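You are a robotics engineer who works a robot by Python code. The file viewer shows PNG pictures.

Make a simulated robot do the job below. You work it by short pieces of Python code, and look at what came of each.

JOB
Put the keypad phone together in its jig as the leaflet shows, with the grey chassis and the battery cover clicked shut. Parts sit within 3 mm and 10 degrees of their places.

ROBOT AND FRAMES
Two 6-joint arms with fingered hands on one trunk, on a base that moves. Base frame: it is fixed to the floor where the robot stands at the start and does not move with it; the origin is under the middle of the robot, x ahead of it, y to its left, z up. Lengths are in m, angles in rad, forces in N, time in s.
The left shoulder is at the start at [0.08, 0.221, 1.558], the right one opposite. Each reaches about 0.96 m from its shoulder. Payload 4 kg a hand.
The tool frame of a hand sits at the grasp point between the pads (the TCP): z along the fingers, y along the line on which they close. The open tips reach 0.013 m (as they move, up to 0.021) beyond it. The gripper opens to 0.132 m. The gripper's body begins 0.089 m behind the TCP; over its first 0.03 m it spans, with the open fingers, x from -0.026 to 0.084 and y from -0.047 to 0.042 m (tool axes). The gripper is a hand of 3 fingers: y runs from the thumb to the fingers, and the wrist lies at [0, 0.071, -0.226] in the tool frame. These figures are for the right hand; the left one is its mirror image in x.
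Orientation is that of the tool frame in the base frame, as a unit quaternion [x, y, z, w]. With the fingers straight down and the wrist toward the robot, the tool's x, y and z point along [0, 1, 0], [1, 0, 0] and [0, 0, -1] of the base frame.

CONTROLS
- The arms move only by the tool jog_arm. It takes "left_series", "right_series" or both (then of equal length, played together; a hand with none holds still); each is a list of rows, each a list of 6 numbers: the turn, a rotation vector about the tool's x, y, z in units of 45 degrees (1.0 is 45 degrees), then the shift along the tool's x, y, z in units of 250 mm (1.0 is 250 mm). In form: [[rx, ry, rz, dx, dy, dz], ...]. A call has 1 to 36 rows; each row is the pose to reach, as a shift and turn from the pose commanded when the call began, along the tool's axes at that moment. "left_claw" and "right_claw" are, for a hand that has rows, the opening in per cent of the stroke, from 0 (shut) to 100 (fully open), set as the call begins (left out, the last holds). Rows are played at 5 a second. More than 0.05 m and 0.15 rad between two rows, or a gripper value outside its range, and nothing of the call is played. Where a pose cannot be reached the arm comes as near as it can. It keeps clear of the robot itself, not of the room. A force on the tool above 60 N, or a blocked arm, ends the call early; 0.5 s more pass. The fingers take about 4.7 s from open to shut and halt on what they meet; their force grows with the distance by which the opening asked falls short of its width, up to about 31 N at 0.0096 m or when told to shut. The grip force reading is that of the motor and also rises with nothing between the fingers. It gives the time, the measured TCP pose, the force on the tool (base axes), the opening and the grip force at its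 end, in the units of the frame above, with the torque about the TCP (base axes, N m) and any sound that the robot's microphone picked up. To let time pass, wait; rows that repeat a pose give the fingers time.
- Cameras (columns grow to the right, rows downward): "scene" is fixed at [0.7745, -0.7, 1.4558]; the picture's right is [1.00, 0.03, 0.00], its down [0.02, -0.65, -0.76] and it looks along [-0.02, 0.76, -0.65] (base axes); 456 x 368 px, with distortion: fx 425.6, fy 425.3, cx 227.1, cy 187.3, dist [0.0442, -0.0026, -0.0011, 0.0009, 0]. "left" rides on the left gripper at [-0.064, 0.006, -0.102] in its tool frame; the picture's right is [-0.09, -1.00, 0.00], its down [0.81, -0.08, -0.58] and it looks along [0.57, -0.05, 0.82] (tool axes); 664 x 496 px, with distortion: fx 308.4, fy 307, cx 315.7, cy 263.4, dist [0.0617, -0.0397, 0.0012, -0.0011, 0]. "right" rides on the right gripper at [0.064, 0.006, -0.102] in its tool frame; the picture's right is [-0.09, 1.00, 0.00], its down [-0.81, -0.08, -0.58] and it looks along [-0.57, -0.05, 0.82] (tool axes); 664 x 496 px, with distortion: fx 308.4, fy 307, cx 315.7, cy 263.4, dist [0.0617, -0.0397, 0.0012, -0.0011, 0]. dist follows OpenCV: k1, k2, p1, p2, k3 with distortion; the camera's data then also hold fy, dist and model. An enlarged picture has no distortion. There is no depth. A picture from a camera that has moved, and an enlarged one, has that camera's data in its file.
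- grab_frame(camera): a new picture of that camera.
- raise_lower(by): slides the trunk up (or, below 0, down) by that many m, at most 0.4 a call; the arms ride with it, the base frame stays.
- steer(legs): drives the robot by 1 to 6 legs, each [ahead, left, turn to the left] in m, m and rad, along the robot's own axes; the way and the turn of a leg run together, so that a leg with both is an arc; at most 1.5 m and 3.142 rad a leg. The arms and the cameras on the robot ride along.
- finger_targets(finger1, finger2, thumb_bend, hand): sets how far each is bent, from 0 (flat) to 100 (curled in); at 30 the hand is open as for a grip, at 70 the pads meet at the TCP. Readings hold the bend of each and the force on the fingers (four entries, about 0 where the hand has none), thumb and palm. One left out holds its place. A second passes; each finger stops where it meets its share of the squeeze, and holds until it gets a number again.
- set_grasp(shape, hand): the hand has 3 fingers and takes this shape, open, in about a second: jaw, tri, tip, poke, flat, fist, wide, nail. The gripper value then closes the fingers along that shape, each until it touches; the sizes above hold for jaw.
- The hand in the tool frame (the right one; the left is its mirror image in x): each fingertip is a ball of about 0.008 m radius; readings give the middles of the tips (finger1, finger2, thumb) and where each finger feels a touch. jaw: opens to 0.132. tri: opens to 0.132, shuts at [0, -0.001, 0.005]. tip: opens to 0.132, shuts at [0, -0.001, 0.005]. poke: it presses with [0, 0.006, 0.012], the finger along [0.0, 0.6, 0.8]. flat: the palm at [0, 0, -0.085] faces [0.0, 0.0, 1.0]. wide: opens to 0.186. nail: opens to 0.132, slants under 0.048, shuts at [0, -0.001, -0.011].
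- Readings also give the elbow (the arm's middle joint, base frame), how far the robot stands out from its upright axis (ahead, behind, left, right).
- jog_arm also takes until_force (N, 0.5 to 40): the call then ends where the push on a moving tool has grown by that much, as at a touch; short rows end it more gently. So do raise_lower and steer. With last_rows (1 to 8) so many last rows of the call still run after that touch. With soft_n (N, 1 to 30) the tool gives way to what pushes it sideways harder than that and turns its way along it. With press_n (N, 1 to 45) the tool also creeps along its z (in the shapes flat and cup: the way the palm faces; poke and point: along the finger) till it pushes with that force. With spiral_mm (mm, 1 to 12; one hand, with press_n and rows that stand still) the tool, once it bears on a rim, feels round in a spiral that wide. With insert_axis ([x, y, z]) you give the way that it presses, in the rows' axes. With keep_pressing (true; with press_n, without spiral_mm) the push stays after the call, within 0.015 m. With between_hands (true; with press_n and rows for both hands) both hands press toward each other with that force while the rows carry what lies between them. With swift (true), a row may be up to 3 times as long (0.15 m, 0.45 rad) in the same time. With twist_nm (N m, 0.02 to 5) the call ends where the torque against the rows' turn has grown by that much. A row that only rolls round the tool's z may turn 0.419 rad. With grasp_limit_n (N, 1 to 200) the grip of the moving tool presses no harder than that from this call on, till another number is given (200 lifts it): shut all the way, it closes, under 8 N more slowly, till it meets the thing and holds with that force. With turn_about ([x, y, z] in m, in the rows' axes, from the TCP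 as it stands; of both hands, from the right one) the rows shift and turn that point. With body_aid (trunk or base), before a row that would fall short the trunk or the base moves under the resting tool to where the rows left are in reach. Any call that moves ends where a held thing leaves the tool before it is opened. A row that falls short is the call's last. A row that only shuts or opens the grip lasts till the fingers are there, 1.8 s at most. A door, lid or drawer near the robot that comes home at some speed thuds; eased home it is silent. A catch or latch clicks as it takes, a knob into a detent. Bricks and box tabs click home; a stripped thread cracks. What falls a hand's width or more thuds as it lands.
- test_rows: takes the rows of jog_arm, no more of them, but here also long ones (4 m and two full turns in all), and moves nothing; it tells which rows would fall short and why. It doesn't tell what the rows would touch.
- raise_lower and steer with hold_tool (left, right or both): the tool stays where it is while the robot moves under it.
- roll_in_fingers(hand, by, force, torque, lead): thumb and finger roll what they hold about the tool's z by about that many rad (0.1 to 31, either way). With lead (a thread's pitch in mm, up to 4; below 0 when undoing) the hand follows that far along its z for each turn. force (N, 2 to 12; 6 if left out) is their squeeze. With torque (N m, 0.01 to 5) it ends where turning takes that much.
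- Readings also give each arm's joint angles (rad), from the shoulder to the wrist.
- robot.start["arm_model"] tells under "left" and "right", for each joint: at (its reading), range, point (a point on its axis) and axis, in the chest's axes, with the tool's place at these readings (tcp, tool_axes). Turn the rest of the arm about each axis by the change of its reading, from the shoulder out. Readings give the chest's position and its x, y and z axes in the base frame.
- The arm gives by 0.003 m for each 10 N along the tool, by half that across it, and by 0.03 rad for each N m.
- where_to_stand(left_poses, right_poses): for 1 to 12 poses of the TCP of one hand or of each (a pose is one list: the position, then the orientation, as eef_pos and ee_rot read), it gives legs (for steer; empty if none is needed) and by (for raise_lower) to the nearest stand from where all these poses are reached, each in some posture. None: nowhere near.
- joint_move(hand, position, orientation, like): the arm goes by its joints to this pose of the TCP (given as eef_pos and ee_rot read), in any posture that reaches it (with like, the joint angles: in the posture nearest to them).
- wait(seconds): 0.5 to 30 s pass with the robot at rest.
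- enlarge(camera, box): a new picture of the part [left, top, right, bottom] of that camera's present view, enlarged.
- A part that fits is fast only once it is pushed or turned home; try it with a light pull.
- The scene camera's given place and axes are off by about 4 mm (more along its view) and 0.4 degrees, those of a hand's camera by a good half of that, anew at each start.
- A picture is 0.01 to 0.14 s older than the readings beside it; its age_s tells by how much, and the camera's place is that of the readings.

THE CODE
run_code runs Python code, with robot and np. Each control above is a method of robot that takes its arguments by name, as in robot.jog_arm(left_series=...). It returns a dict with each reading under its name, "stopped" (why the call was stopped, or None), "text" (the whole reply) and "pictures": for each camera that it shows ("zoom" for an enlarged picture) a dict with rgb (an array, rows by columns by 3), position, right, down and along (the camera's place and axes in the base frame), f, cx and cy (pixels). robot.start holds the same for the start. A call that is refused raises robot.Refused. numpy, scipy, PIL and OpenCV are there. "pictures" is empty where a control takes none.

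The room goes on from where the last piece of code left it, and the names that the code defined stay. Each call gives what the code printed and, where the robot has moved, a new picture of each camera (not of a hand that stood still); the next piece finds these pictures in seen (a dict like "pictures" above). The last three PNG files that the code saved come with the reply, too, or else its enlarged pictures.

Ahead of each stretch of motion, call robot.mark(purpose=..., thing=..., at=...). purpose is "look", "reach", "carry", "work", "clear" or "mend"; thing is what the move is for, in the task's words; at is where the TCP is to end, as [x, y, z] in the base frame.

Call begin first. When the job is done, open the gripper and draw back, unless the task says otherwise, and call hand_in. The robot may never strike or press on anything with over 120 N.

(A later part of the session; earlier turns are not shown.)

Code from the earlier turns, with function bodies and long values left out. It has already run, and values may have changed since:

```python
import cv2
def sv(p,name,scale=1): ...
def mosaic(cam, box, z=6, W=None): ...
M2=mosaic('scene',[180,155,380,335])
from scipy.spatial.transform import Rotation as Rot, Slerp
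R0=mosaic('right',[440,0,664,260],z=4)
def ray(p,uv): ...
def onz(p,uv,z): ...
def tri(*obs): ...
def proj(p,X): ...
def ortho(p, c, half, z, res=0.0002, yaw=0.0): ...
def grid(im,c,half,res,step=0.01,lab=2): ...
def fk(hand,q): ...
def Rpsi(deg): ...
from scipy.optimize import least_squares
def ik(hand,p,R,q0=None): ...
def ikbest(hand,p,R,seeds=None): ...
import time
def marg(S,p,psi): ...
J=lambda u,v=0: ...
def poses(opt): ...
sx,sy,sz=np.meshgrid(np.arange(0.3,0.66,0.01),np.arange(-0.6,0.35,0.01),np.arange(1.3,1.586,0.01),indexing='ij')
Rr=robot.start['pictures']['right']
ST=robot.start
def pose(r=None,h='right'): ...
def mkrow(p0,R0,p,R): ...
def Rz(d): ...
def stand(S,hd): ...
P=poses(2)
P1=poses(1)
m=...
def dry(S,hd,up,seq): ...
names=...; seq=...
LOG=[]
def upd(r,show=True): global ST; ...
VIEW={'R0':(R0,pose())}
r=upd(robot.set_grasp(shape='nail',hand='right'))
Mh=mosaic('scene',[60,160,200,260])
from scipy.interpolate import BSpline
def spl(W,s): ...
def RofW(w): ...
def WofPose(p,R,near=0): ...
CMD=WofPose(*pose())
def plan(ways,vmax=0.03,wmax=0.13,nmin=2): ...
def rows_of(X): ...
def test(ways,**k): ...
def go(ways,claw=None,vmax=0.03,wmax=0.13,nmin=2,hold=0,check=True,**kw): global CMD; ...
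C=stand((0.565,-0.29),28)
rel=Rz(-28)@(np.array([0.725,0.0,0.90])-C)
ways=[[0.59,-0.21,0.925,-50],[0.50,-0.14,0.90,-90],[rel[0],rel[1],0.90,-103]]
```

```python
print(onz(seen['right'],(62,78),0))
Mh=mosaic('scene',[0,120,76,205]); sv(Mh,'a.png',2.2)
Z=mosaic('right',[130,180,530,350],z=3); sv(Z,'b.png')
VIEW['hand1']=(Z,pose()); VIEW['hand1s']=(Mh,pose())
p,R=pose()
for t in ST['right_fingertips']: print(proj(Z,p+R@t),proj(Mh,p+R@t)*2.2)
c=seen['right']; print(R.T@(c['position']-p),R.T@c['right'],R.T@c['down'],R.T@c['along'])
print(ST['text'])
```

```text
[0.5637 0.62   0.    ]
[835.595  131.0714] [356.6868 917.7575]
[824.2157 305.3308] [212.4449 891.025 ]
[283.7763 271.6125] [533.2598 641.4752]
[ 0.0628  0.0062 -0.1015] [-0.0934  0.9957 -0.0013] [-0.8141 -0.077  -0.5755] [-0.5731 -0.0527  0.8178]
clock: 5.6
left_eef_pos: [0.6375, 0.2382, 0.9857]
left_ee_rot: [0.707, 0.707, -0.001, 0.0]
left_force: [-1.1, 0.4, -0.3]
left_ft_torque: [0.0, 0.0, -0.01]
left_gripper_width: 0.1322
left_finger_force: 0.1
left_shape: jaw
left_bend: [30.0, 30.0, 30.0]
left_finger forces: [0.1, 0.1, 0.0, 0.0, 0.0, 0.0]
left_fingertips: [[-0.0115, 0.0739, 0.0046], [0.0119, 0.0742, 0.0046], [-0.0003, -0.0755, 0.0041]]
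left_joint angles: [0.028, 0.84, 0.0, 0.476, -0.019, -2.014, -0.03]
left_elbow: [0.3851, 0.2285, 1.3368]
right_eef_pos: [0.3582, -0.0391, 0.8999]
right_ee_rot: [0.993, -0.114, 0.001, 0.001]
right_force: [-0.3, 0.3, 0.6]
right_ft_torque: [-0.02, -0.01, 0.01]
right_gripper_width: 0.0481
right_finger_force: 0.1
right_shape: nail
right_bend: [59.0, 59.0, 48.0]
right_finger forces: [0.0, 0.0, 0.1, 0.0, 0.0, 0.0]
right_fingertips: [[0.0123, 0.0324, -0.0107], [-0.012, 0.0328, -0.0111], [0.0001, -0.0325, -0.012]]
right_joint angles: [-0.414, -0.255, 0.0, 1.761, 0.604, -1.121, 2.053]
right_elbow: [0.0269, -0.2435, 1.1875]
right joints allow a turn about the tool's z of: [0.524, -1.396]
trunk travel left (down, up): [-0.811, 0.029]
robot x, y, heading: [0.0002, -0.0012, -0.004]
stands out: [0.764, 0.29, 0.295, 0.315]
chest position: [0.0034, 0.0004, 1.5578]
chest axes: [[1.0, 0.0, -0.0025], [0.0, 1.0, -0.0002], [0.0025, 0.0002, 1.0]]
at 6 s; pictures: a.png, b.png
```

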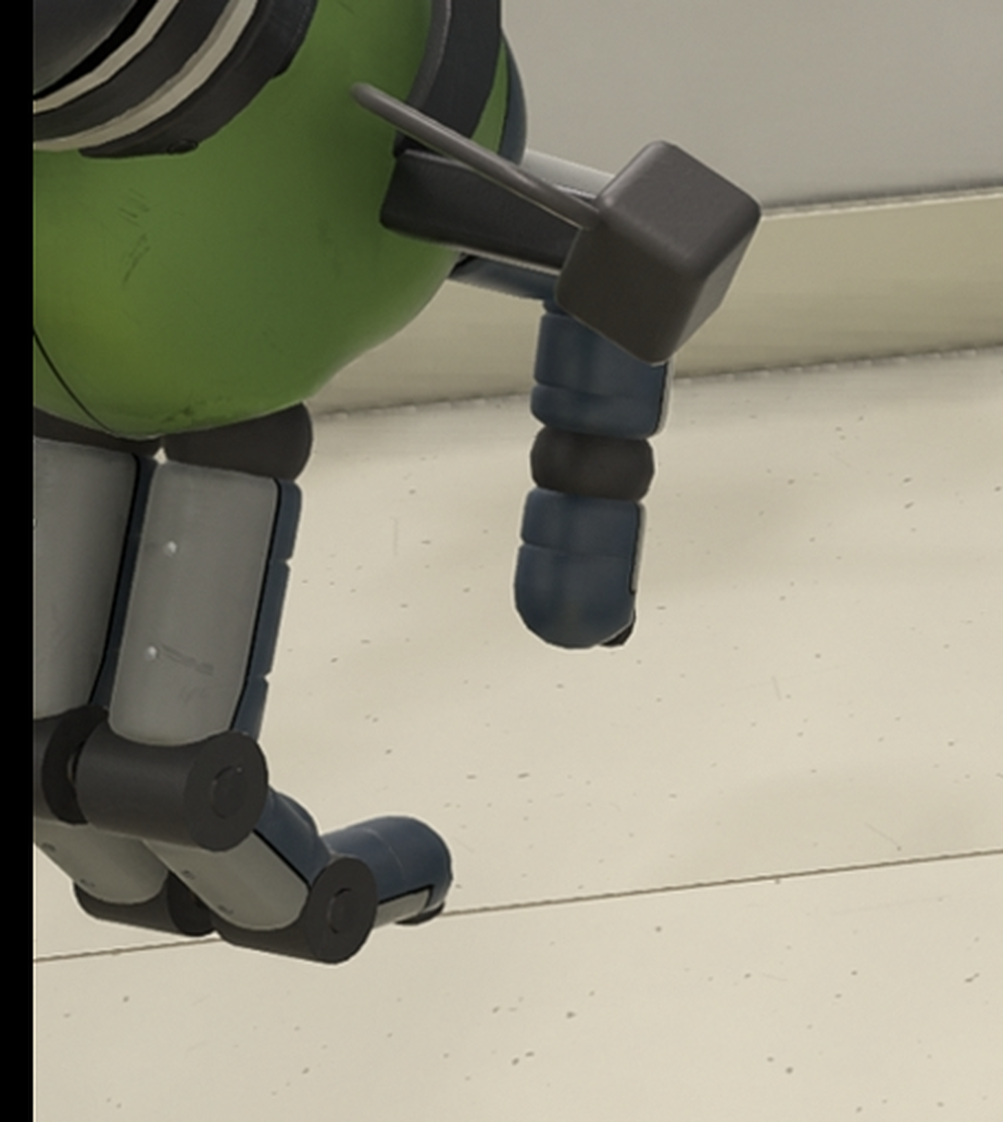

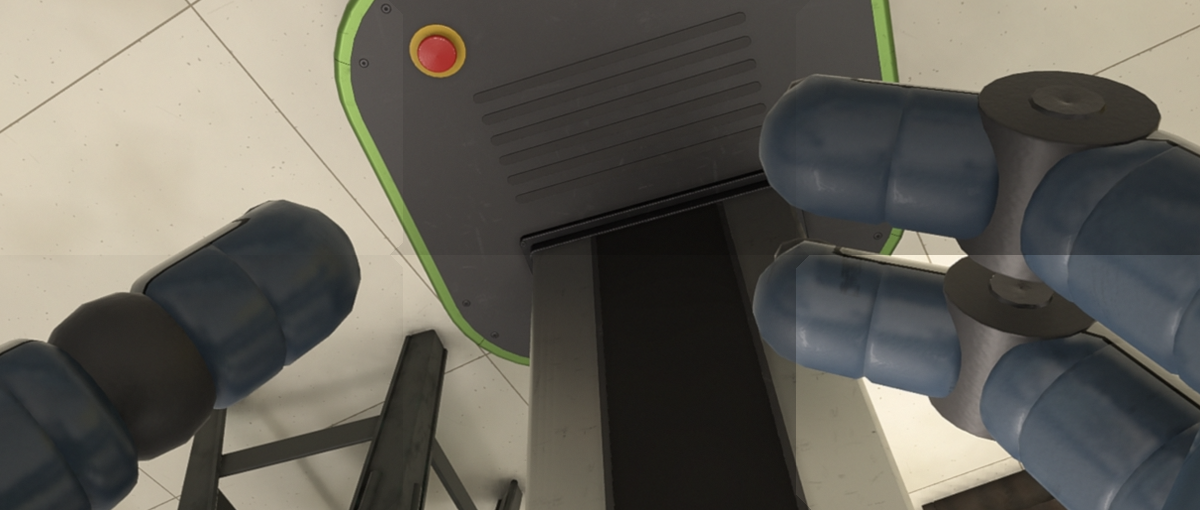

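```python
def toolplane(Z,ps,uv,axis,val):
    p,R=ps; o,d=ray(Z,uv); o=R.T@(o-p); d=R.T@d; return o+d*(val-o[axis])/d[axis]
ps=pose()
for uv,x in [((1067,100),0.0225),((1021,290),-0.002),((826,142),0.0123),((811,303),-0.012),((293,268),0),((132,375),0),((785,243),-0.008),((795,80),0.016)]: print(uv,toolplane(Z,ps,uv,0,x))
for uv,x in [((338/2.2,910/2.2),0.0225),((226/2.2,792/2.2),0.0225),((405/2.2,864/2.2),0.0123),((443/2.2,908/2.2),0.015),((575/2.2,590/2.2),0)]: print(uv,toolplane(Mh,ps,uv,0,x))
# arc leg: constant body-frame velocity
th=np.radians(28); A=np.array([[np.sin(th),-(1-np.cos(th))],[1-np.cos(th),np.sin(th)]])/th
leg=np.linalg.solve(A,C[:2]); print(leg)
```

```text
(1067, 100) [ 0.0225  0.0479 -0.0269]
(1021, 290) [-0.002   0.0501 -0.023 ]
(826, 142) [ 0.0123  0.0308 -0.0129]
(811, 303) [-0.012   0.0313 -0.0104]
(293, 268) [ 0.     -0.0316 -0.0112]
(132, 375) [ 0.     -0.0449 -0.0287]
(785, 243) [-0.008   0.0294 -0.0027]
(795, 80) [ 0.016   0.029  -0.0048]
(153.63636363636363, 413.6363636363636) [ 0.0225  0.0447 -0.0246]
(102.72727272727272, 359.99999999999994) [ 0.0225  0.0554 -0.0551]
(184.09090909090907, 392.7272727272727) [ 0.0123  0.02   -0.0112]
(201.36363636363635, 412.7272727272727) [ 0.015   0.0188 -0.0021]
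(261.3636363636363, 268.1818181818182) [ 0.     -0.0448 -0.0132]
[ 0.3504 -0.2252]
at 6 s; pictures: none, as the robot has not moved
```

```python
r=upd(robot.steer(legs=[[float(leg[0]),float(leg[1]),float(th)]]))
print(r['robot x, y, heading'],r['chest position'],r['left_eef_pos'])
CMD=WofPose(*pose(),near=-75); print(CMD)
```

```text
t 8.8 p [ 0.7232 -0.0001  0.8996] psi -75.30 z [ 0.  0. -1.] F [-0.4, 0.1, -1.1] w 0.0481 g 0.1 stop None
   tips [[0.0123, 0.0324, -0.0107], [-0.012, 0.0328, -0.0111], [0.0001, -0.0325, -0.012]] ff [0.0, 0.1, 0.0, 0.1, 0.0, 0.0]
[0.39, -0.1333, 0.484] [0.3933, -0.1304, 1.5584] [0.8416, 0.3761, 0.9874]
[  0.7232  -0.0001   0.8996 -75.2952   0.       0.    ]
at 9 s; pictures: scene, right, left
```

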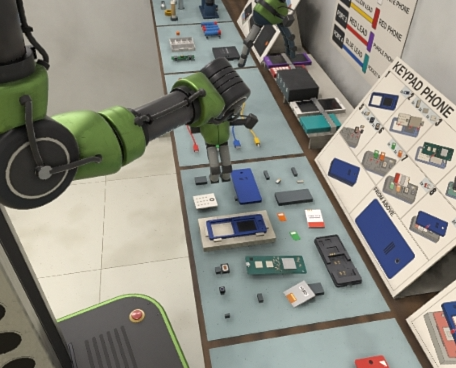

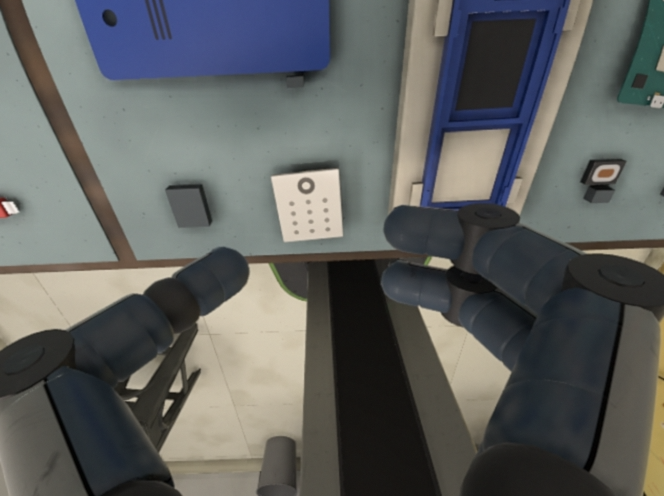

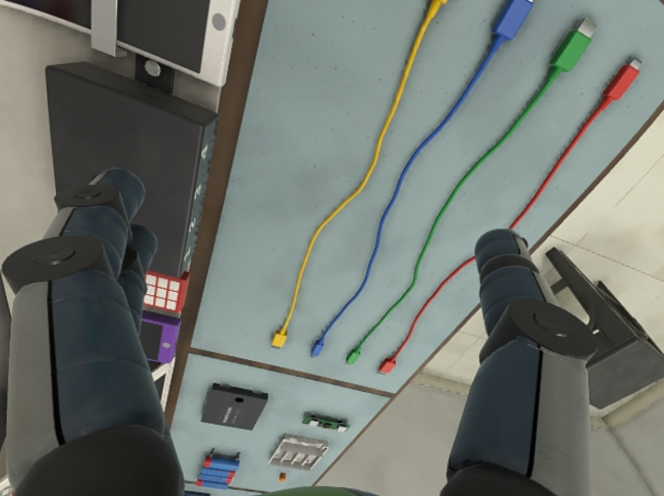

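```python
def mosaic(cam,box,z=6):
    base=robot.grab_frame(camera=cam)['pictures'][cam]
    H0,W0=base['rgb'].shape[:2]
    f,cx,cy=base['f'],base['cx'],base['cy']
    l,t,r_,b=box
    out=np.zeros((int((b-t)*z),int((r_-l)*z),3),np.uint8)
    tw,th=W0/z,H0/z
    nx=int(np.ceil((r_-l)/(tw*0.88))); ny=int(np.ceil((b-t)/(th*0.88)))
    F=f*z; CX=(cx-l)*z; CY=(cy-t)*z
    M=dict(position=base['position'],right=base['right'],down=base['down'],along=base['along'],f=F,cx=CX,cy=CY,cam=cam)
    K=np.array([[f,0,cx],[0,base['fy'],cy],[0,0,1.]])
    m1,m2=cv2.initUndistortRectifyMap(K,np.array(base['dist']),None,np.array([[F,0,CX],[0,F,CY],[0,0,1.]]),out.shape[1::-1],cv2.CV_32FC1)
    ref=cv2.remap(base['rgb'],m1,m2,cv2.INTER_LINEAR); out[:]=ref
    for i in range(nx):
        for j in range(ny):
            x0=l+(i+.5)*(r_-l)/nx-tw/2; y0=t+(j+.5)*(b-t)/ny-th/2
            a0,a1=int(i*out.shape[1]/nx),int((i+1)*out.shape[1]/nx); b0,b1=int(j*out.shape[0]/ny),int((j+1)*out.shape[0]/ny)
            x0=m1[(b0+b1)//2,(a0+a1)//2]-tw/2; y0=m2[(b0+b1)//2,(a0+a1)//2]-th/2
            x0=min(max(x0,0),W0-tw); y0=min(max(y0,0),H0-th)
            p=robot.enlarge(camera=cam,box=[int(round(x0)),int(round(y0)),int(round(x0+tw)),int(round(y0+th))])['pictures']['zoom']
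            uu,vv=np.meshgrid(np.arange(a0,a1),np.arange(b0,b1))
            u=((uu-CX)/F*p['f']+p['cx']).astype(np.float32); v=((vv-CY)/F*p['f']+p['cy']).astype(np.float32)
            h,w=p['rgb'].shape[:2]; k=(u>=0)&(u<=w-1)&(v>=0)&(v<=h-1)
            if k.sum()<10: continue
            im=cv2.remap(p['rgb'],u,v,cv2.INTER_CUBIC,borderMode=cv2.BORDER_REPLICATE).astype(np.float32)
            g=ref[b0:b1,a0:a1][k].mean(0)/im[k].mean(0)
            out[b0:b1,a0:a1][k]=np.clip(im[k]*g,0,255).astype(np.uint8)
    M['rgb']=out; M['pose']=pose(); M['tips']=np.array(ST['right_fingertips'])
    return M
t0=time.time()
V={}
V['s']=M2; M2['cam']='scene'
V['v0']=R0; R0['cam']='right'; R0['pose']=VIEW['R0'][1]
V['v1']=mosaic('right',[0,0,664,290],z=5); print(time.time()-t0)
sv(V['v1']['rgb'][0:1350,1250:3000],'a.png',0.8)
```

```text
18.40036416053772
at 9 s; pictures: a.png
```

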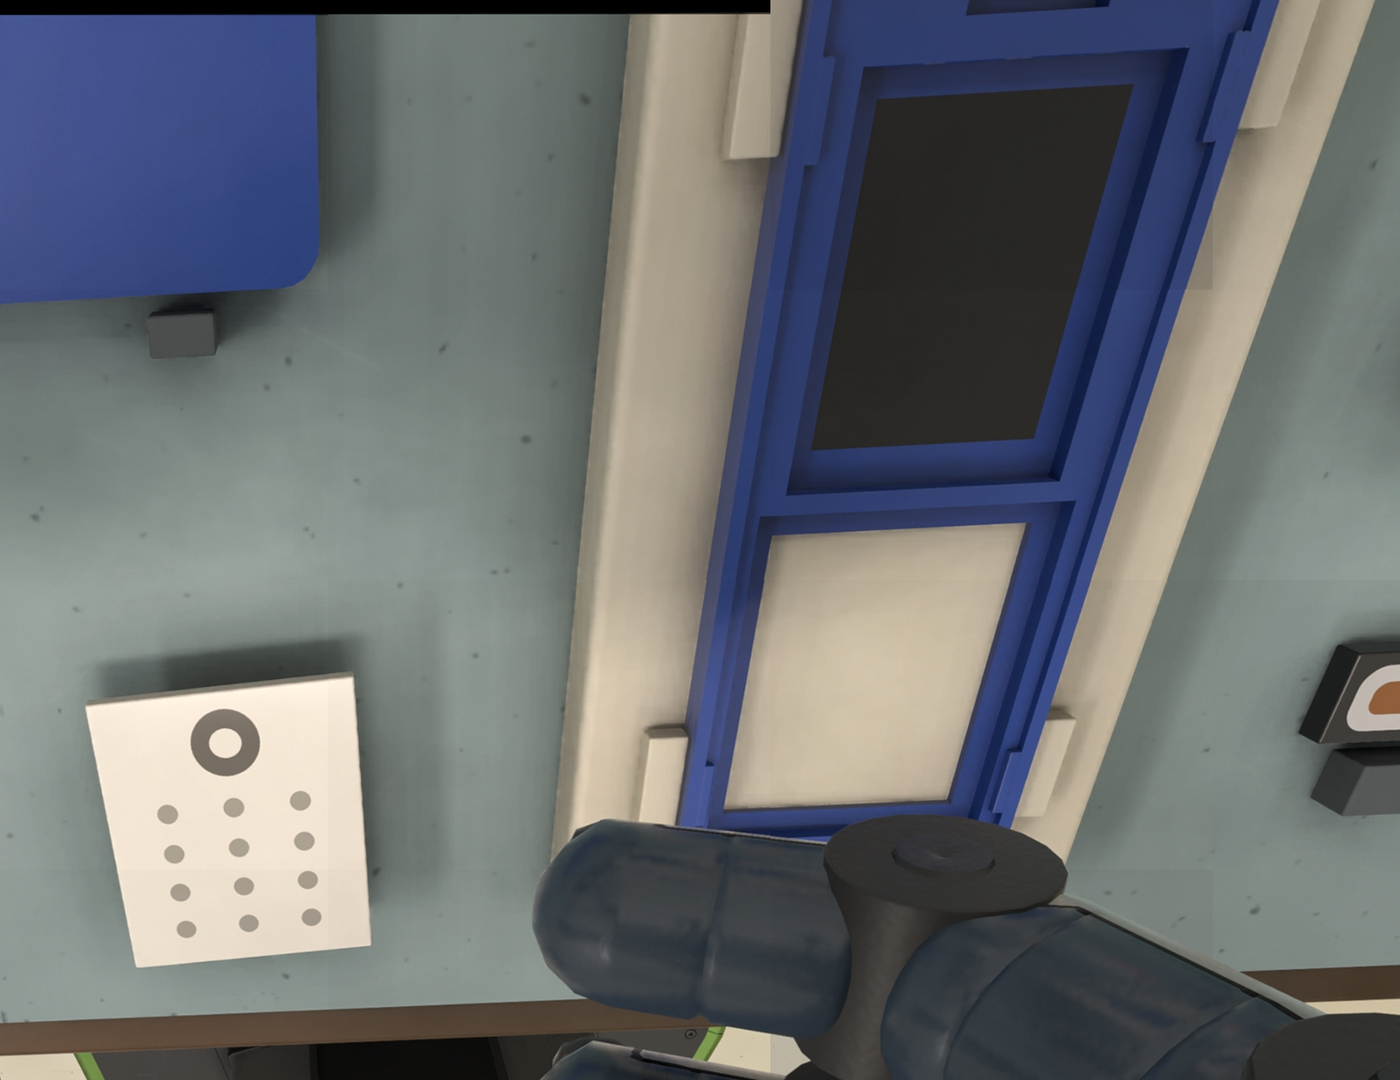

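```python
from scipy import ndimage as ndi
from scipy.spatial import cKDTree
ZM=0.806
OC=(0.85,-0.07); OH=(0.21,0.27); ORES=0.0002
def specks(M,zm=None,thr=0.025):
    zm=zm or ZM
    o=ortho(M,OC,OH,zm,ORES).astype(np.float32)
    s=cv2.GaussianBlur(o,(0,0),1.5); r_,g,b=s[...,0]+1,s[...,1]+1,s[...,2]+1
    mat=(g/r_>1.025)&(g/r_<1.35)&(b/g>0.88)&(b/g<1.08)&(g>45)
    mat=ndi.binary_closing(mat,iterations=3); mat=cv2.erode(mat.astype(np.uint8),np.ones((21,21),np.uint8))>0
    gr=np.log(o.mean(2)+1)
    d=cv2.GaussianBlur(gr,(0,0),5)-cv2.GaussianBlur(gr,(0,0),2.0)
    g2=cv2.GaussianBlur(gr,(0,0),2.5); gy,gx=np.gradient(g2); gyy,gxy=np.gradient(gy); _,gxx=np.gradient(gx)
    det=gxx*gyy-gxy**2; tr=gxx+gyy
    pk=(d==ndi.maximum_filter(d,9))&(d>thr)&mat&(det>0.17*tr*tr)
    out=[]
    for v,u in zip(*np.nonzero(pk)):
        du=.5*(d[v,u-1]-d[v,u+1])/(d[v,u-1]-2*d[v,u]+d[v,u+1]); dv=.5*(d[v-1,u]-d[v+1,u])/(d[v-1,u]-2*d[v,u]+d[v+1,u])
        out.append([OC[0]+OH[0]-(v+dv)*ORES,OC[1]+OH[1]-(u+du)*ORES,zm])
    X=np.array(out).reshape(-1,3); return X,proj(M,X)
def match(A,B,rad=0.014,tol=0.0006):
    # find affine A->B
    tb=cKDTree(B); D=np.array([B[j]-a for a in A for j in tb.query_ball_point(a,rad)])
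    td=cKDTree(D); n=np.array([len(x) for x in td.query_ball_point(D,0.001)]); t=D[n.argmax()]
    A1=np.c_[A-A.mean(0),np.ones(len(A))]; T=A+t
    for tl in (0.0012,0.0012,0.001,0.001,0.0008,0.0008,tol,tol):
        dd,j=tb.query(T); k=dd<tl
        if k.sum()<5: break
        T=A1@np.linalg.lstsq(A1[k],B[j[k]],rcond=None)[0]
    dd,j=tb.query(T); k=dd<tol
    return np.nonzero(k)[0],j[k],t,np.median(dd[k])
for k in V: V[k]['sp'],V[k]['spuv']=specks(V[k],thr=0.015 if k=='s' else 0.02); print(k,len(V[k]['sp']))
for k in ('v0','v1'):
    i,j,t,e=match(V[k]['sp'][:,:2],V['s']['sp'][:,:2]); print(k,len(i),t,e); V[k]['m']=(i,j)
```

```text
s 620
v0 108
v1 164
v0 88 [0.0084 0.0037] 5.4097647128748056e-05
v1 26 [ 0.0044 -0.0004] 0.00026369480146277904
at 9 s; pictures: none, as the robot has not moved
```

```python
def match(A,B,rad=0.014,tol=0.0004):
    tb=cKDTree(B); pairs=[(i,j) for i,a in enumerate(A) for j in tb.query_ball_point(a,rad)]
    I=np.array([p[0] for p in pairs]); Jx=np.array([p[1] for p in pairs]); D=B[Jx]-A[I]
    Fz=np.c_[D/0.0005,A[I]/0.035]; td=cKDTree(Fz); nb=td.query_ball_point(Fz,1.0); n=np.array([len(x) for x in nb])
    best=None
    for s in np.argsort(-n)[:6]:
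        k=np.array(nb[s]); c0=A[I[s]]; T=A+D[k].mean(0); dist=np.linalg.norm(A-c0,axis=1)
        a=A-c0; A1=np.c_[np.ones(len(A)),a,a*a,a[:,0]*a[:,1]]
        for rr in (0.03,0.04,0.055,0.07,0.09,0.12,0.16,0.2,0.3,0.5,0.5):
            dd,j=tb.query(T); k=(dd<0.0006)&(dist<rr)
            m=6 if k.sum()>30 else 3 if k.sum()>7 else 1
            if k.sum(): T=A+A1[:,:m]@np.linalg.lstsq(A1[k,:m],(B[j]-A)[k],rcond=None)[0]
        dd,j=tb.query(T); k=dd<tol
        if best is None or k.sum()>len(best[0]): best=(np.nonzero(k)[0],j[k],(B[j]-A)[k].mean(0),np.median(dd[k]))
    return best
def camR(M):
    R=np.stack([M['right'],M['down'],M['along']],1); u,_,vt=np.linalg.svd(R); return u@vt
def setcam(M,o,R): M['position']=o; M['right'],M['down'],M['along']=R[:,0],R[:,1],R[:,2]
def nrm(M,uv): uv=np.atleast_2d(np.array(uv,float)); return np.c_[(uv[:,0]-M['cx'])/M['f'],(uv[:,1]-M['cy'])/M['f'],np.ones(len(uv))]
def gnd(o,R,n,z): d=n@R.T; return o+d*((z-o[2])/d[:,2])[:,None]
for k in V: V[k].setdefault('raw',(np.array(V[k]['position']),camR(V[k])))
for k in ('v0','v1'):
    i,j,t,e=match(V[k]['sp'][:,:2],V['s']['sp'][:,:2]); print(k,len(i),t,e); V[k]['m']=(i,j)
def app(raw,x): return raw[0]+raw[1]@x[:3], raw[1]@Rot.from_rotvec(x[3:]).as_matrix()
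CAL=np.r_[np.zeros(12),0.806]
EXTRA=[]
def bundle(keys,sp=0.0003,sr=0.001,verbose=True):
    global CAL,ZM
    ns=nrm(V['s'],V['s']['spuv'])
    def f(x,det=False):
        res=[x[:3]/[.004,.004,.006],x[3:6]/0.007,x[6:9]/[0.0022,0.0022,0.003],x[9:12]/0.004]
        G=gnd(*app(V['s']['raw'],x[:6]),ns,x[12])
        for n,k in enumerate(keys):
            d=x[13+6*n:19+6*n]; o,R=app(app(V[k]['raw'],x[6:12]),d); i,j=V[k]['m']
            e=(gnd(o,R,nrm(V[k],V[k]['spuv'][i]),x[12])-G[j])[:,:2]/0.00008
            e=e/np.sqrt(np.sqrt(1+(e**2).sum(1)/4))[:,None]
            res+=[e.ravel(),d[:3]/sp,d[3:]/sr]
            if det: print(k,len(i),'rms %.3f'%(np.sqrt((e**2).mean())*.08),'dev',R@d[:3]*1000,np.degrees(R@d[3:]))
        for fn in EXTRA: res.append(fn(x))
        return np.concatenate(res)
    s=least_squares(f,np.r_[CAL,np.zeros(6*len(keys))],x_scale=1e-3); x=s.x; CAL=x[:13]; ZM=x[12]
    sd=np.sqrt(np.diag(np.linalg.inv(s.jac.T@s.jac)))
    if verbose: f(x,True); print('scene',x[:3]*1000,np.degrees(x[3:6]),'\nmount',x[6:9]*1000,np.degrees(x[9:12]),'sd',sd[6:9]*1000,np.degrees(sd[9:12]),'\nZM',ZM,sd[12])
    setcam(V['s'],*app(V['s']['raw'],x[:6])); V['s']['sp']=gnd(V['s']['position'],camR(V['s']),ns,ZM)
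    for n,k in enumerate(keys): setcam(V[k],*app(app(V[k]['raw'],x[6:12]),x[13+6*n:19+6*n]))
bundle(['v0','v1'])
```

```text
v0 87 [0.0082 0.0036] 4.630972183343338e-05
v1 121 [0.0048 0.0053] 6.437867764747787e-05
v0 87 rms 0.042 dev [0.0191 0.0059 0.0345] [-0.0124  0.0096 -0.0199]
v1 121 rms 0.055 dev [-0.0009 -0.0198 -0.0269] [-0.0063 -0.0156  0.0232]
scene [-3.1897  0.0765  4.8996] [-0.3624 -0.1225 -0.1403] 
mount [ 2.0297 -0.0073 -0.9744] [ 0.0206  0.0361 -0.0404] sd [1.1965 1.4287 1.9635] [0.043  0.1073 0.1468] 
ZM 0.8043804855494464 0.0028219849023978084
at 9 s; pictures: none, as the robot has not moved
```

```python
def v1px(u,v): return (u/0.8+1250,v/0.8)
def spx(u,v): return (u/2,v/2+40)
pts={'key TL':((87,706),(402,378)),'key TR':((353,677),(451,524)),'key BR':((371,944),(197,567)),'key BL':((136,967),(155,417)),
'kp TL':((761,517),(625,693)),'kp TR':((1075,501),(668,868)),'kw TL':((772,536),(610,725)),'kw BL':((724,809),(372,755)),
'dp TL':((863,67),(897,670)),'dp TR':((1188,48),(946,817)),'dp BR':((1061,478),(683,853)),'dp BL':((786,495),(645,703)),
'win TL':((877,99),(884,698)),'win BL':((812,450),(675,725)),'clip1':((818,164),(843,651)),'clip1b':((833,57),(897,644)),'clip2':((713,766),(424,708)),
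'stop':((1273,126),(918,877)),'stop2':((1075,718),(499,938)),'stop3':((648,738),(436,678))}
PT={}
for k,(a,b) in pts.items():
    x,e=tri((V['v1'],v1px(*a)),(V['s'],spx(*b))); PT[k]=x; print(k,x,'h %.1f'%((x[2]-ZM)*1000),'e %.2f'%(e[0]*2000))
for a,b in [('key TL','key TR'),('key BL','key TL'),('key BR','key TR'),('kp TR','kp TL'),('dp TR','dp TL'),('dp BL','dp TL'),('dp BR','dp TR')]:
    d=PT[b]-PT[a]; print(a,b,np.linalg.norm(d)*1000,np.degrees(np.arctan2(d[1],d[0])))
```

```text
key TL [0.7185 0.0248 0.8162] h 11.8 e 0.28
key TR [ 0.7296 -0.0148  0.8158] h 11.4 e 0.41
key BR [ 0.6842 -0.0275  0.8158] h 11.4 e 0.35
key BL [0.6731 0.0123 0.8162] h 11.8 e 0.19
kp TL [ 0.7624 -0.0643  0.8227] h 18.3 e 0.40
kp TR [ 0.7709 -0.1056  0.8226] h 18.2 e 0.39
kw TL [ 0.7598 -0.0684  0.8189] h 14.5 e 0.56
kw BL [ 0.7192 -0.0772  0.819 ] h 14.6 e 0.17
dp TL [ 0.8099 -0.057   0.8224] h 18.1 e 0.34
dp TR [ 0.8175 -0.0925  0.8228] h 18.4 e 0.36
dp BR [ 0.7733 -0.1022  0.8227] h 18.3 e 0.27
dp BL [ 0.7657 -0.0666  0.8226] h 18.3 e 0.74
win TL [ 0.8077 -0.061   0.8195] h 15.1 e 0.25
win BL [ 0.7712 -0.069   0.8198] h 15.4 e 0.48
clip1 [ 0.8004 -0.0549  0.8247] h 20.4 e 0.33
clip1b [ 0.8099 -0.0525  0.8244] h 20.1 e 0.31
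clip2 [ 0.7277 -0.0705  0.8241] h 19.7 e 0.28
stop [ 0.8126 -0.1065  0.8227] h 18.4 e 0.14
stop2 [ 0.743  -0.1221  0.8224] h 18.0 e 0.15
stop3 [ 0.7294 -0.0603  0.8213] h 16.9 e 0.10
key TL key TR 41.06975605564693 -74.37730853622807
key BL key TL 47.137876787732125 15.263788820144377
key BR key TR 47.108707460303194 15.687119838269618
kp TR kp TL 42.164270903632335 101.65496545660451
dp TR dp TL 36.334897709391214 102.11407967052739
dp BL dp TL 45.19320048475413 12.291808180573218
dp BR dp TR 45.25429505207676 12.333229413480817
at 9 s; pictures: none, as the robot has not moved
```

```python
Zt=mosaic('right',[170,190,480,320],z=6)
im=Zt['rgb']; g=(np.clip(im/255.*2.2,0,1)**0.8*255).astype(np.uint8)
sv(g,'a.png',0.85)
Sh=mosaic('scene',[185,130,255,215]); sv(Sh,'b.png',2.4)
o=Rr['rgb']; sv((np.clip(np.hstack([o[215:315,90:190],o[165:265,465:565]])/255.*2,0,1)*255).astype(np.uint8),'c.png',6)
```

```text
at 9 s; pictures: a.png, b.png, c.png
```

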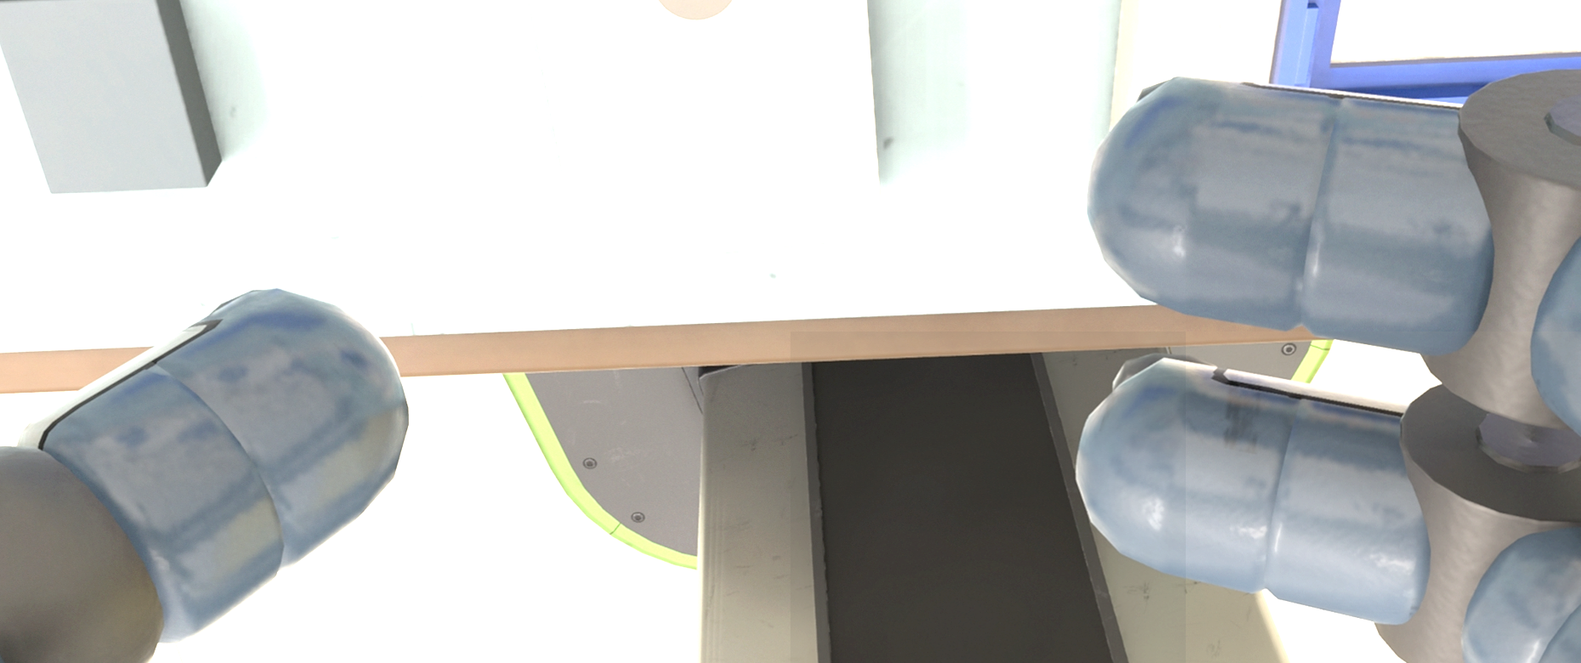

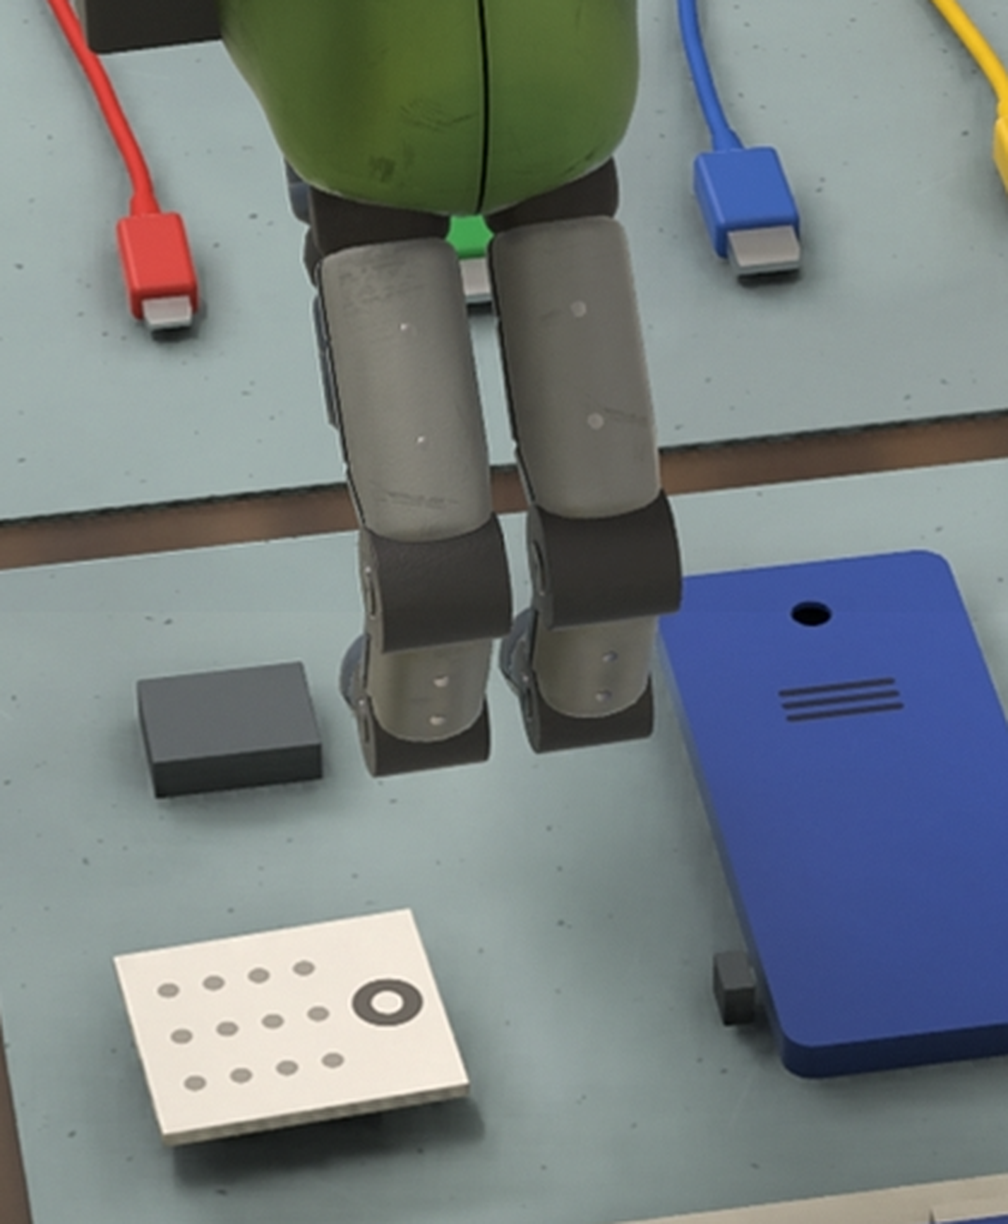

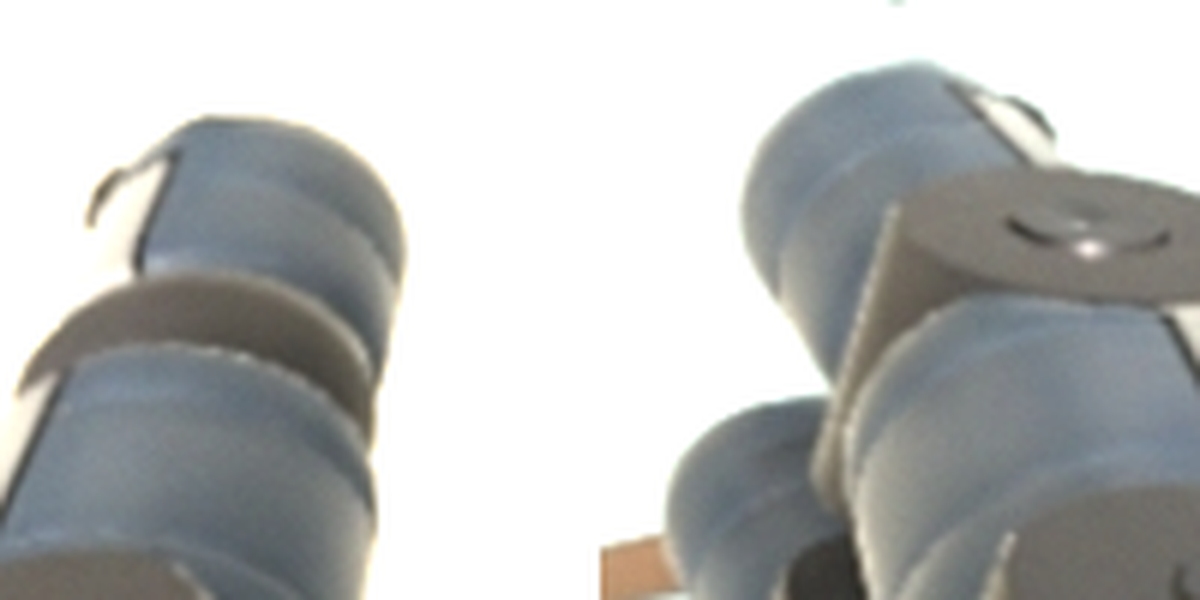

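```python
def fitball(n):
    d=n/np.linalg.norm(n,axis=1)[:,None]; w=np.linalg.lstsq(d,np.ones(len(d)),rcond=None)[0]; c=w/np.linalg.norm(w); al=np.arccos(1/np.linalg.norm(w)); return c,al,np.std(np.arccos(d@c))/al
cont={'f1':[(1175,78),(1140,101),(1108,134),(1091,176),(1088,210),(1101,250),(1130,284),(1165,310),(1195,318)],
'f2':[(1160,360),(1115,391),(1089,417),(1077,455),(1079,490),(1097,526),(1130,556),(1170,574)],
'th':[(275,289),(318,300),(365,325),(393,355),(408,405),(404,440),(390,478),(360,512)]}
# nominal mount from readings
acc=[]
for c,(p,R) in [(robot.start['pictures']['right'],pose(robot.start)),(Z,VIEW['hand1'][1]),(Zt,pose())]:
    acc.append((R.T@(c['position']-p),Rot.from_matrix(R.T@camR(c)))); print(acc[-1][0],acc[-1][1].as_rotvec())
MT=np.array([0.064,0.006,-0.102]); MR=Rot.concatenate([a[1] for a in acc]).mean().as_matrix(); print(MR)
for (k,c),t in zip(cont.items(),ST['right_fingertips']):
    cc,al,e=fitball(nrm(Zt,np.array(c)/0.85)); d=MR@cc; L=np.linalg.norm(np.array(t)-MT)
    print(k,'r',L*np.sin(al),e,'centre',MT+d*L,t)
Rn=camR(Rr)
for c,x0,y0,t in [([(205,115),(270,118),(330,135),(380,175),(403,225),(403,270)],90,215,robot.start['right_fingertips'][2]),([(925,62),(870,70),(810,102),(765,150),(743,205),(752,260)],365,165,robot.start['right_fingertips'][0])]:
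    n=np.array([Rn.T@ray(Rr,((u+.5)/6-.5+x0,(v+.5)/6-.5+y0))[1] for u,v in c]); cc,al,e=fitball(n); d=MR@cc; L=np.linalg.norm(np.array(t)-MT)
    print('r',L*np.sin(al),e,'centre',MT+d*L,t)
```

```text
[ 0.0656  0.0061 -0.1023] [-0.4634 -0.509   1.6071]
[ 0.0628  0.0062 -0.1015] [-0.4642 -0.5078  1.607 ]
[ 0.064   0.0052 -0.1022] [-0.4643 -0.507   1.6065]
[[-0.0933 -0.8142 -0.5731]
 [ 0.9956 -0.0769 -0.0529]
 [-0.001  -0.5755  0.8178]]
f1 r 0.008046633718521073 0.011448259010272929 centre [ 0.0116  0.0322 -0.011 ] [0.0123, 0.0324, -0.0107]
f2 r 0.008008571867798388 0.01782530209865126 centre [-0.0115  0.0322 -0.0105] [-0.012, 0.0328, -0.0111]
th r 0.008896608013345322 0.011926862426422057 centre [ 0.0004 -0.033  -0.012 ] [0.0001, -0.0325, -0.012]
r 0.00914514387819982 0.010310685625690433 centre [ 0.0007 -0.0747  0.0036] [0.0, -0.0743, 0.0034]
r 0.008312473765243496 0.005943948644740574 centre [0.0112 0.074  0.0048] [0.0117, 0.0746, 0.0046]
at 9 s; pictures: none, as the robot has not moved
```

```python
BALL=[]
for (k,c),t in zip(cont.items(),[[0.0118,0.0326,-0.0109],[-0.0118,0.0326,-0.0109],[0,-0.0327,-0.012]]):
    BALL.append((fitball(nrm(Zt,np.array(c)/0.85))[0],np.array(t)))
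for c,x0,y0,t in [([(205,115),(270,118),(330,135),(380,175),(403,225),(403,270)],90,215,[0,-0.075,0.0038]),([(925,62),(870,70),(810,102),(765,150),(743,205),(752,260)],365,165,[0.0118,0.0742,0.0046])]:
    n=np.array([Rn.T@ray(Rr,((u+.5)/6-.5+x0,(v+.5)/6-.5+y0))[1] for u,v in c]); BALL.append((fitball(n)[0],np.array(t)))
def ballres(x):
    o,R=app((MT,MR),x[6:12]); return np.concatenate([np.cross(R@c,t-o)/0.0004 for c,t in BALL])
EXTRA[:]=[ballres]
bundle(['v0','v1'],sp=0.0005,sr=0.002); print(ballres(CAL)*.4)
def toolpose(M):
    o,R=app((MT,MR),CAL[6:12]); Rt=camR(M)@R.T; return np.array(M['position'])-Rt@o,Rt
for k in ('v0','v1'): print(WofPose(*toolpose(V[k])),WofPose(*V[k]['pose']))
for k,(a,b) in pts.items():
    x,e=tri((V['v1'],v1px(*a)),(V['s'],spx(*b))); PT[k]=x; print(k,x,'h %.1f'%((x[2]-ZM)*1000),'e %.2f'%(e[0]*2000))
```

```text
v0 87 rms 0.042 dev [0.1013 0.165  0.1911] [-0.0086 -0.0152 -0.0157]
v1 121 rms 0.055 dev [-0.0604 -0.1714 -0.1907] [-0.0299 -0.0306  0.0285]
scene [-2.5956  0.3849 -0.0838] [-0.3608 -0.2209 -0.2236] 
mount [ 0.1883  0.1396 -0.4447] [ 0.0117  0.086  -0.1564] sd [0.2918 0.2353 0.4225] [0.0767 0.0957 0.1029] 
ZM 0.8023036402436148 0.0008352830289715301
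[ 0.1125  0.2513 -0.0082 -0.0088 -0.3368  0.0898 -0.125  -0.0985 -0.1309
  0.1202 -0.136  -0.0314  0.1829  0.2783 -0.0874]
[ 0.6004 -0.22    0.9422  0.0313  0.1163  0.0564] [ 0.6003 -0.2218  0.9417  0.081   0.0809  0.081 ]
[  0.723    0.0003   0.8996 -75.2304  -0.0732   0.041 ] [  0.7232  -0.0001   0.8996 -75.2952   0.       0.    ]
key TL [0.7172 0.0263 0.8142] h 11.9 e 0.29
key TR [ 0.7284 -0.0135  0.8138] h 11.5 e 0.41
key BR [ 0.6827 -0.0265  0.8138] h 11.5 e 0.36
key BL [0.6714 0.0137 0.8142] h 11.9 e 0.19
kp TL [ 0.7616 -0.0634  0.8208] h 18.5 e 0.40
kp TR [ 0.7703 -0.105   0.8207] h 18.4 e 0.39
kw TL [ 0.759  -0.0675  0.8169] h 14.6 e 0.57
kw BL [ 0.7181 -0.0764  0.817 ] h 14.7 e 0.17
dp TL [ 0.8095 -0.0559  0.8205] h 18.2 e 0.34
dp TR [ 0.8172 -0.0917  0.8208] h 18.5 e 0.36
dp BR [ 0.7727 -0.1015  0.8208] h 18.5 e 0.27
dp BL [ 0.765  -0.0657  0.8207] h 18.4 e 0.74
win TL [ 0.8073 -0.0599  0.8175] h 15.2 e 0.25
win BL [ 0.7704 -0.0681  0.8178] h 15.5 e 0.48
clip1 [ 0.7999 -0.0537  0.8228] h 20.5 e 0.33
clip1b [ 0.8095 -0.0514  0.8225] h 20.2 e 0.31
clip2 [ 0.7267 -0.0697  0.8222] h 19.9 e 0.29
stop [ 0.8123 -0.1058  0.8208] h 18.5 e 0.14
stop2 [ 0.7422 -0.1216  0.8204] h 18.1 e 0.15
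stop3 [ 0.7283 -0.0594  0.8194] h 17.1 e 0.10
at 9 s; pictures: none, as the robot has not moved
```

```python
def fixs(M): setcam(M,V['s']['position'],camR(V['s'])); return M
Mh=fixs(VIEW['hand1s'][0]); Z1=dict(VIEW['hand1'][0]); setcam(Z1,*app((np.array(Z1['position']),camR(Z1)),CAL[6:12])); tp=toolpose(Z1)
def sideview(M,tp,x,yr,zr,res=0.00005,gain=1.8):
    yy,zz=np.meshgrid(np.arange(yr[0],yr[1],res),np.arange(zr[0],zr[1],res))
    X=tp[0]+np.stack([np.full_like(yy,x),yy,zz],-1)@tp[1].T; q=proj(M,X).astype(np.float32)
    im=np.clip(cv2.remap(M['rgb'],q[...,0],q[...,1],cv2.INTER_CUBIC)*gain,0,255).astype(np.uint8); ov=im.copy()
    for y in np.arange(np.ceil(yr[0]/.005),yr[1]/.005)*.005:
        u=int((y-yr[0])/res); cv2.line(ov,(u,0),(u,9999),(255,0,0)); [cv2.putText(i,'%.0f'%(y*1000),(u,12),0,.45,(255,0,0)) for i in (im,ov)]
    for z in np.arange(np.ceil(zr[0]/.005),zr[1]/.005)*.005:
        v=int((z-zr[0])/res); cv2.line(ov,(0,v),(9999,v),(255,0,0)); [cv2.putText(i,'%.0f'%(z*1000),(0,v),0,.45,(255,0,0)) for i in (im,ov)]
    return cv2.addWeighted(im,.7,ov,.3,0)
a=sideview(Mh,tp,0.0118,(0.02,0.055),(-0.028,0.006)); cv2.circle(a,(int((0.0326-0.02)/5e-5),int((0.028-0.0109)/5e-5)),160,(0,255,0))
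b=sideview(Mh,tp,0.0,(-0.052,-0.017),(-0.028,0.006)); cv2.circle(b,(int((0.052-0.0327)/5e-5),int((0.028-0.012)/5e-5)),180,(0,255,0))
sv(np.hstack([b,a]),'a.png')
Ms=dict(position=V['s']['position'],right=V['s']['right'],down=V['s']['down'],along=V['s']['along'],f=425.6*9,cx=(227.1-60)*9,cy=(187.3-160)*9)
t0_=toolpose(V['v0'])
for n,uv,x in [('ball',(1054,733),-0.0118),('nail tip',(1088,757),-0.014),('nail root',(1095,705),-0.009),('nail back',(1099,728),-0.0118),('knuckle',(1015,675),-0.021),('thumb ball',(258,660),0),('th nail tip',(211,686),-0.002),('th nail back',(202,665),0)]:
    print(n,toolplane(Ms,t0_,uv,0,x))
setcam(Zt,V['v1']['position'],camR(V['v1'])); t1_=toolpose(Zt)
for uv in [(1113,385),(1128,360),(1185,358)]:
    print(uv,[toolplane(Zt,t1_,np.array(uv)/0.85,0,x) for x in (-0.0118,-0.008,-0.006)])
for uv in [(1137,103),(1143,88)]:
    print(uv,[toolplane(Zt,t1_,np.array(uv)/0.85,0,x) for x in (0.0118,0.0156,0.0176)])
```

```text
ball [-0.0118  0.0744  0.0073]
nail tip [-0.014   0.0806  0.0111]
nail root [-0.009   0.0819  0.0026]
nail back [-0.0118  0.0828  0.0056]
knuckle [-0.021   0.0705 -0.0178]
thumb ball [ 0.     -0.0746  0.006 ]
th nail tip [-0.002  -0.0839  0.0113]
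th nail back [ 0.     -0.0854  0.0078]
(1113, 385) [array([-0.0118,  0.0293,  0.0006]), array([-0.008 ,  0.0281, -0.0046]), array([-0.006 ,  0.0275, -0.0073])]
(1128, 360) [array([-0.0118,  0.0311,  0.0039]), array([-0.008 ,  0.0299, -0.0014]), array([-0.006 ,  0.0292, -0.0042])]
(1185, 358) [array([-0.0118,  0.0357,  0.0036]), array([-0.008 ,  0.0342, -0.0017]), array([-0.006 ,  0.0334, -0.0045])]
(1137, 103) [array([0.0118, 0.0304, 0.003 ]), array([ 0.0156,  0.0287, -0.0047]), array([ 0.0176,  0.0278, -0.0087])]
(1143, 88) [array([0.0118, 0.0314, 0.0054]), array([ 0.0156,  0.0295, -0.0025]), array([ 0.0176,  0.0286, -0.0066])]
at 9 s; pictures: a.png
```

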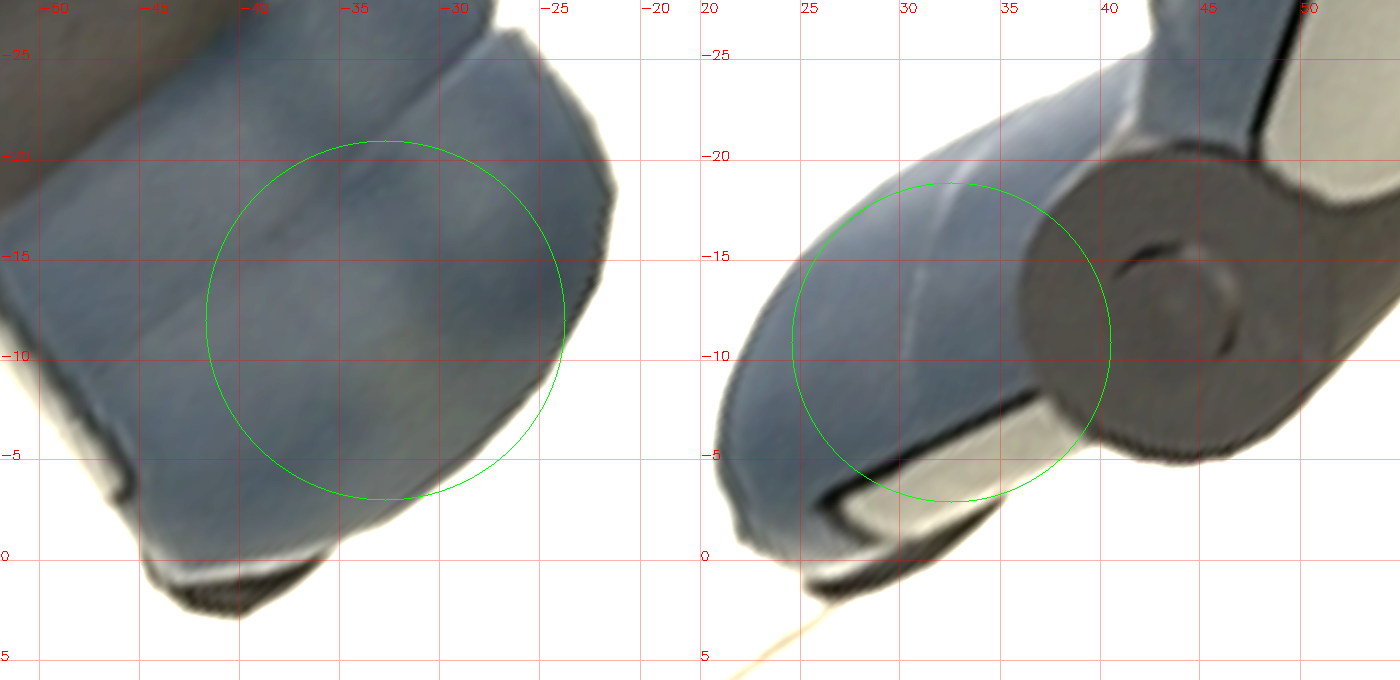

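```python
NV=[2]
def locate(M,verbose=True):
    M['raw']=M.get('raw',(np.array(M['position']),camR(M))); pri=app(M['raw'],CAL[6:12]); setcam(M,*pri)
    M['sp'],M['spuv']=specks(M,thr=0.018)
    try: i,j,t,e=match(M['sp'][:,:2],V['s']['sp'][:,:2],rad=0.004)
    except Exception as ex: print('no match',ex); M['m']=None; return M
    M['m']=(i,j); n=nrm(M,M['spuv'][i]); G=V['s']['sp'][j]
    def f(d): return np.r_[((gnd(*app(pri,d),n,ZM)-G)[:,:2]/0.00008).ravel(),d[:3]/0.001,d[3:]/0.003]
    s=least_squares(f,np.zeros(6),loss='soft_l1',x_scale=1e-3); w0=WofPose(*toolpose(M),near=CMD[3]); setcam(M,*app(pri,s.x)); M['W']=WofPose(*toolpose(M),near=CMD[3]); M['W0']=w0
    if verbose: print('specks',len(i),'of',len(M['sp']),'rms %.3f'%(np.sqrt(np.mean(s.fun[:-6]**2))*.08),'\n tool',M['W'],'\n vs cam reading',(M['W']-w0)*[1e3,1e3,1e3,1,1,1],'\n vs cmd',(M['W']-CMD)*[1e3,1e3,1e3,1,1,1])
    return M
def look(box=(0,0,664,380),z=4):
    M=locate(mosaic('right',box,z)); k='v%d'%NV[0]; NV[0]+=1; V[k]=M; M['cmd']=CMD.copy(); print(k); return M
def crop(M,X,half,name=None,scale=1,gain=1):
    u,v=proj(M,X); hu,hv=(half,half) if np.isscalar(half) else half
    u0,v0=max(int(u-hu),0),max(int(v-hv),0); im=M['rgb'][v0:int(v+hv),u0:int(u+hu)]
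    if gain!=1: im=(np.clip(im/255.,0,1)**(1/gain)*255).astype(np.uint8)
    if name: sv(im,name,scale); print(name,'origin',u0,v0,'scale',scale)
    return im
def slook(X,w=76,h=61,name=None,scale=2.4):
    u,v=proj(V['s'],X)/6+[180,155]; M=fixs(mosaic('scene',[int(u-w/2),int(v-h/2),int(u-w/2)+w,int(v-h/2)+h]))
    if name: sv(M,name,scale)
    return M
kc=np.mean([PT['key '+k] for k in ('TL','TR','BR','BL')],0); print(kc)
robot.mark(purpose='reach',thing='keypad',at=[kc[0],kc[1],0.8105])
go([[kc[0],kc[1],0.85,-74.5],[kc[0],kc[1],0.8108,-74.5]],claw=0.040,vmax=0.018)
M=look(); crop(M,kc,(750,500),'a.png'); slook(kc,name='b.png');
```

```text
[0.6999 0.     0.814 ]
t 11.6 p [ 0.6976 -0.0006  0.8112] psi -74.71 z [ 0.0005 -0.004  -1.    ] F [-0.9, 0.3, -0.5] w 0.0393 g 0.0 stop None
   tips [[0.0123, 0.0271, -0.0102], [-0.0122, 0.0265, -0.0111], [-0.0001, -0.0286, -0.0121]] ff [0.0, 0.0, 0.1, 0.0, 0.0, 0.0]
    right joints allow a turn about the tool's z of: [0.524, -5.411]
    err [-0.0023 -0.0006  0.0004 -0.2123 -0.2272 -0.0305]
specks 41 of 61 rms 0.051 
 tool [  0.6972  -0.0005   0.8112 -74.7253  -0.1045  -0.0063] 
 vs cam reading [ 0.1518  0.9455  0.5826 -0.0147  0.0992 -0.0882] 
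 vs cmd [-2.7617 -0.4664  0.3706 -0.2253 -0.1045 -0.0063]
v2
a.png origin 508 480 scale 1
at 12 s; pictures: scene, right, a.png, b.png
```

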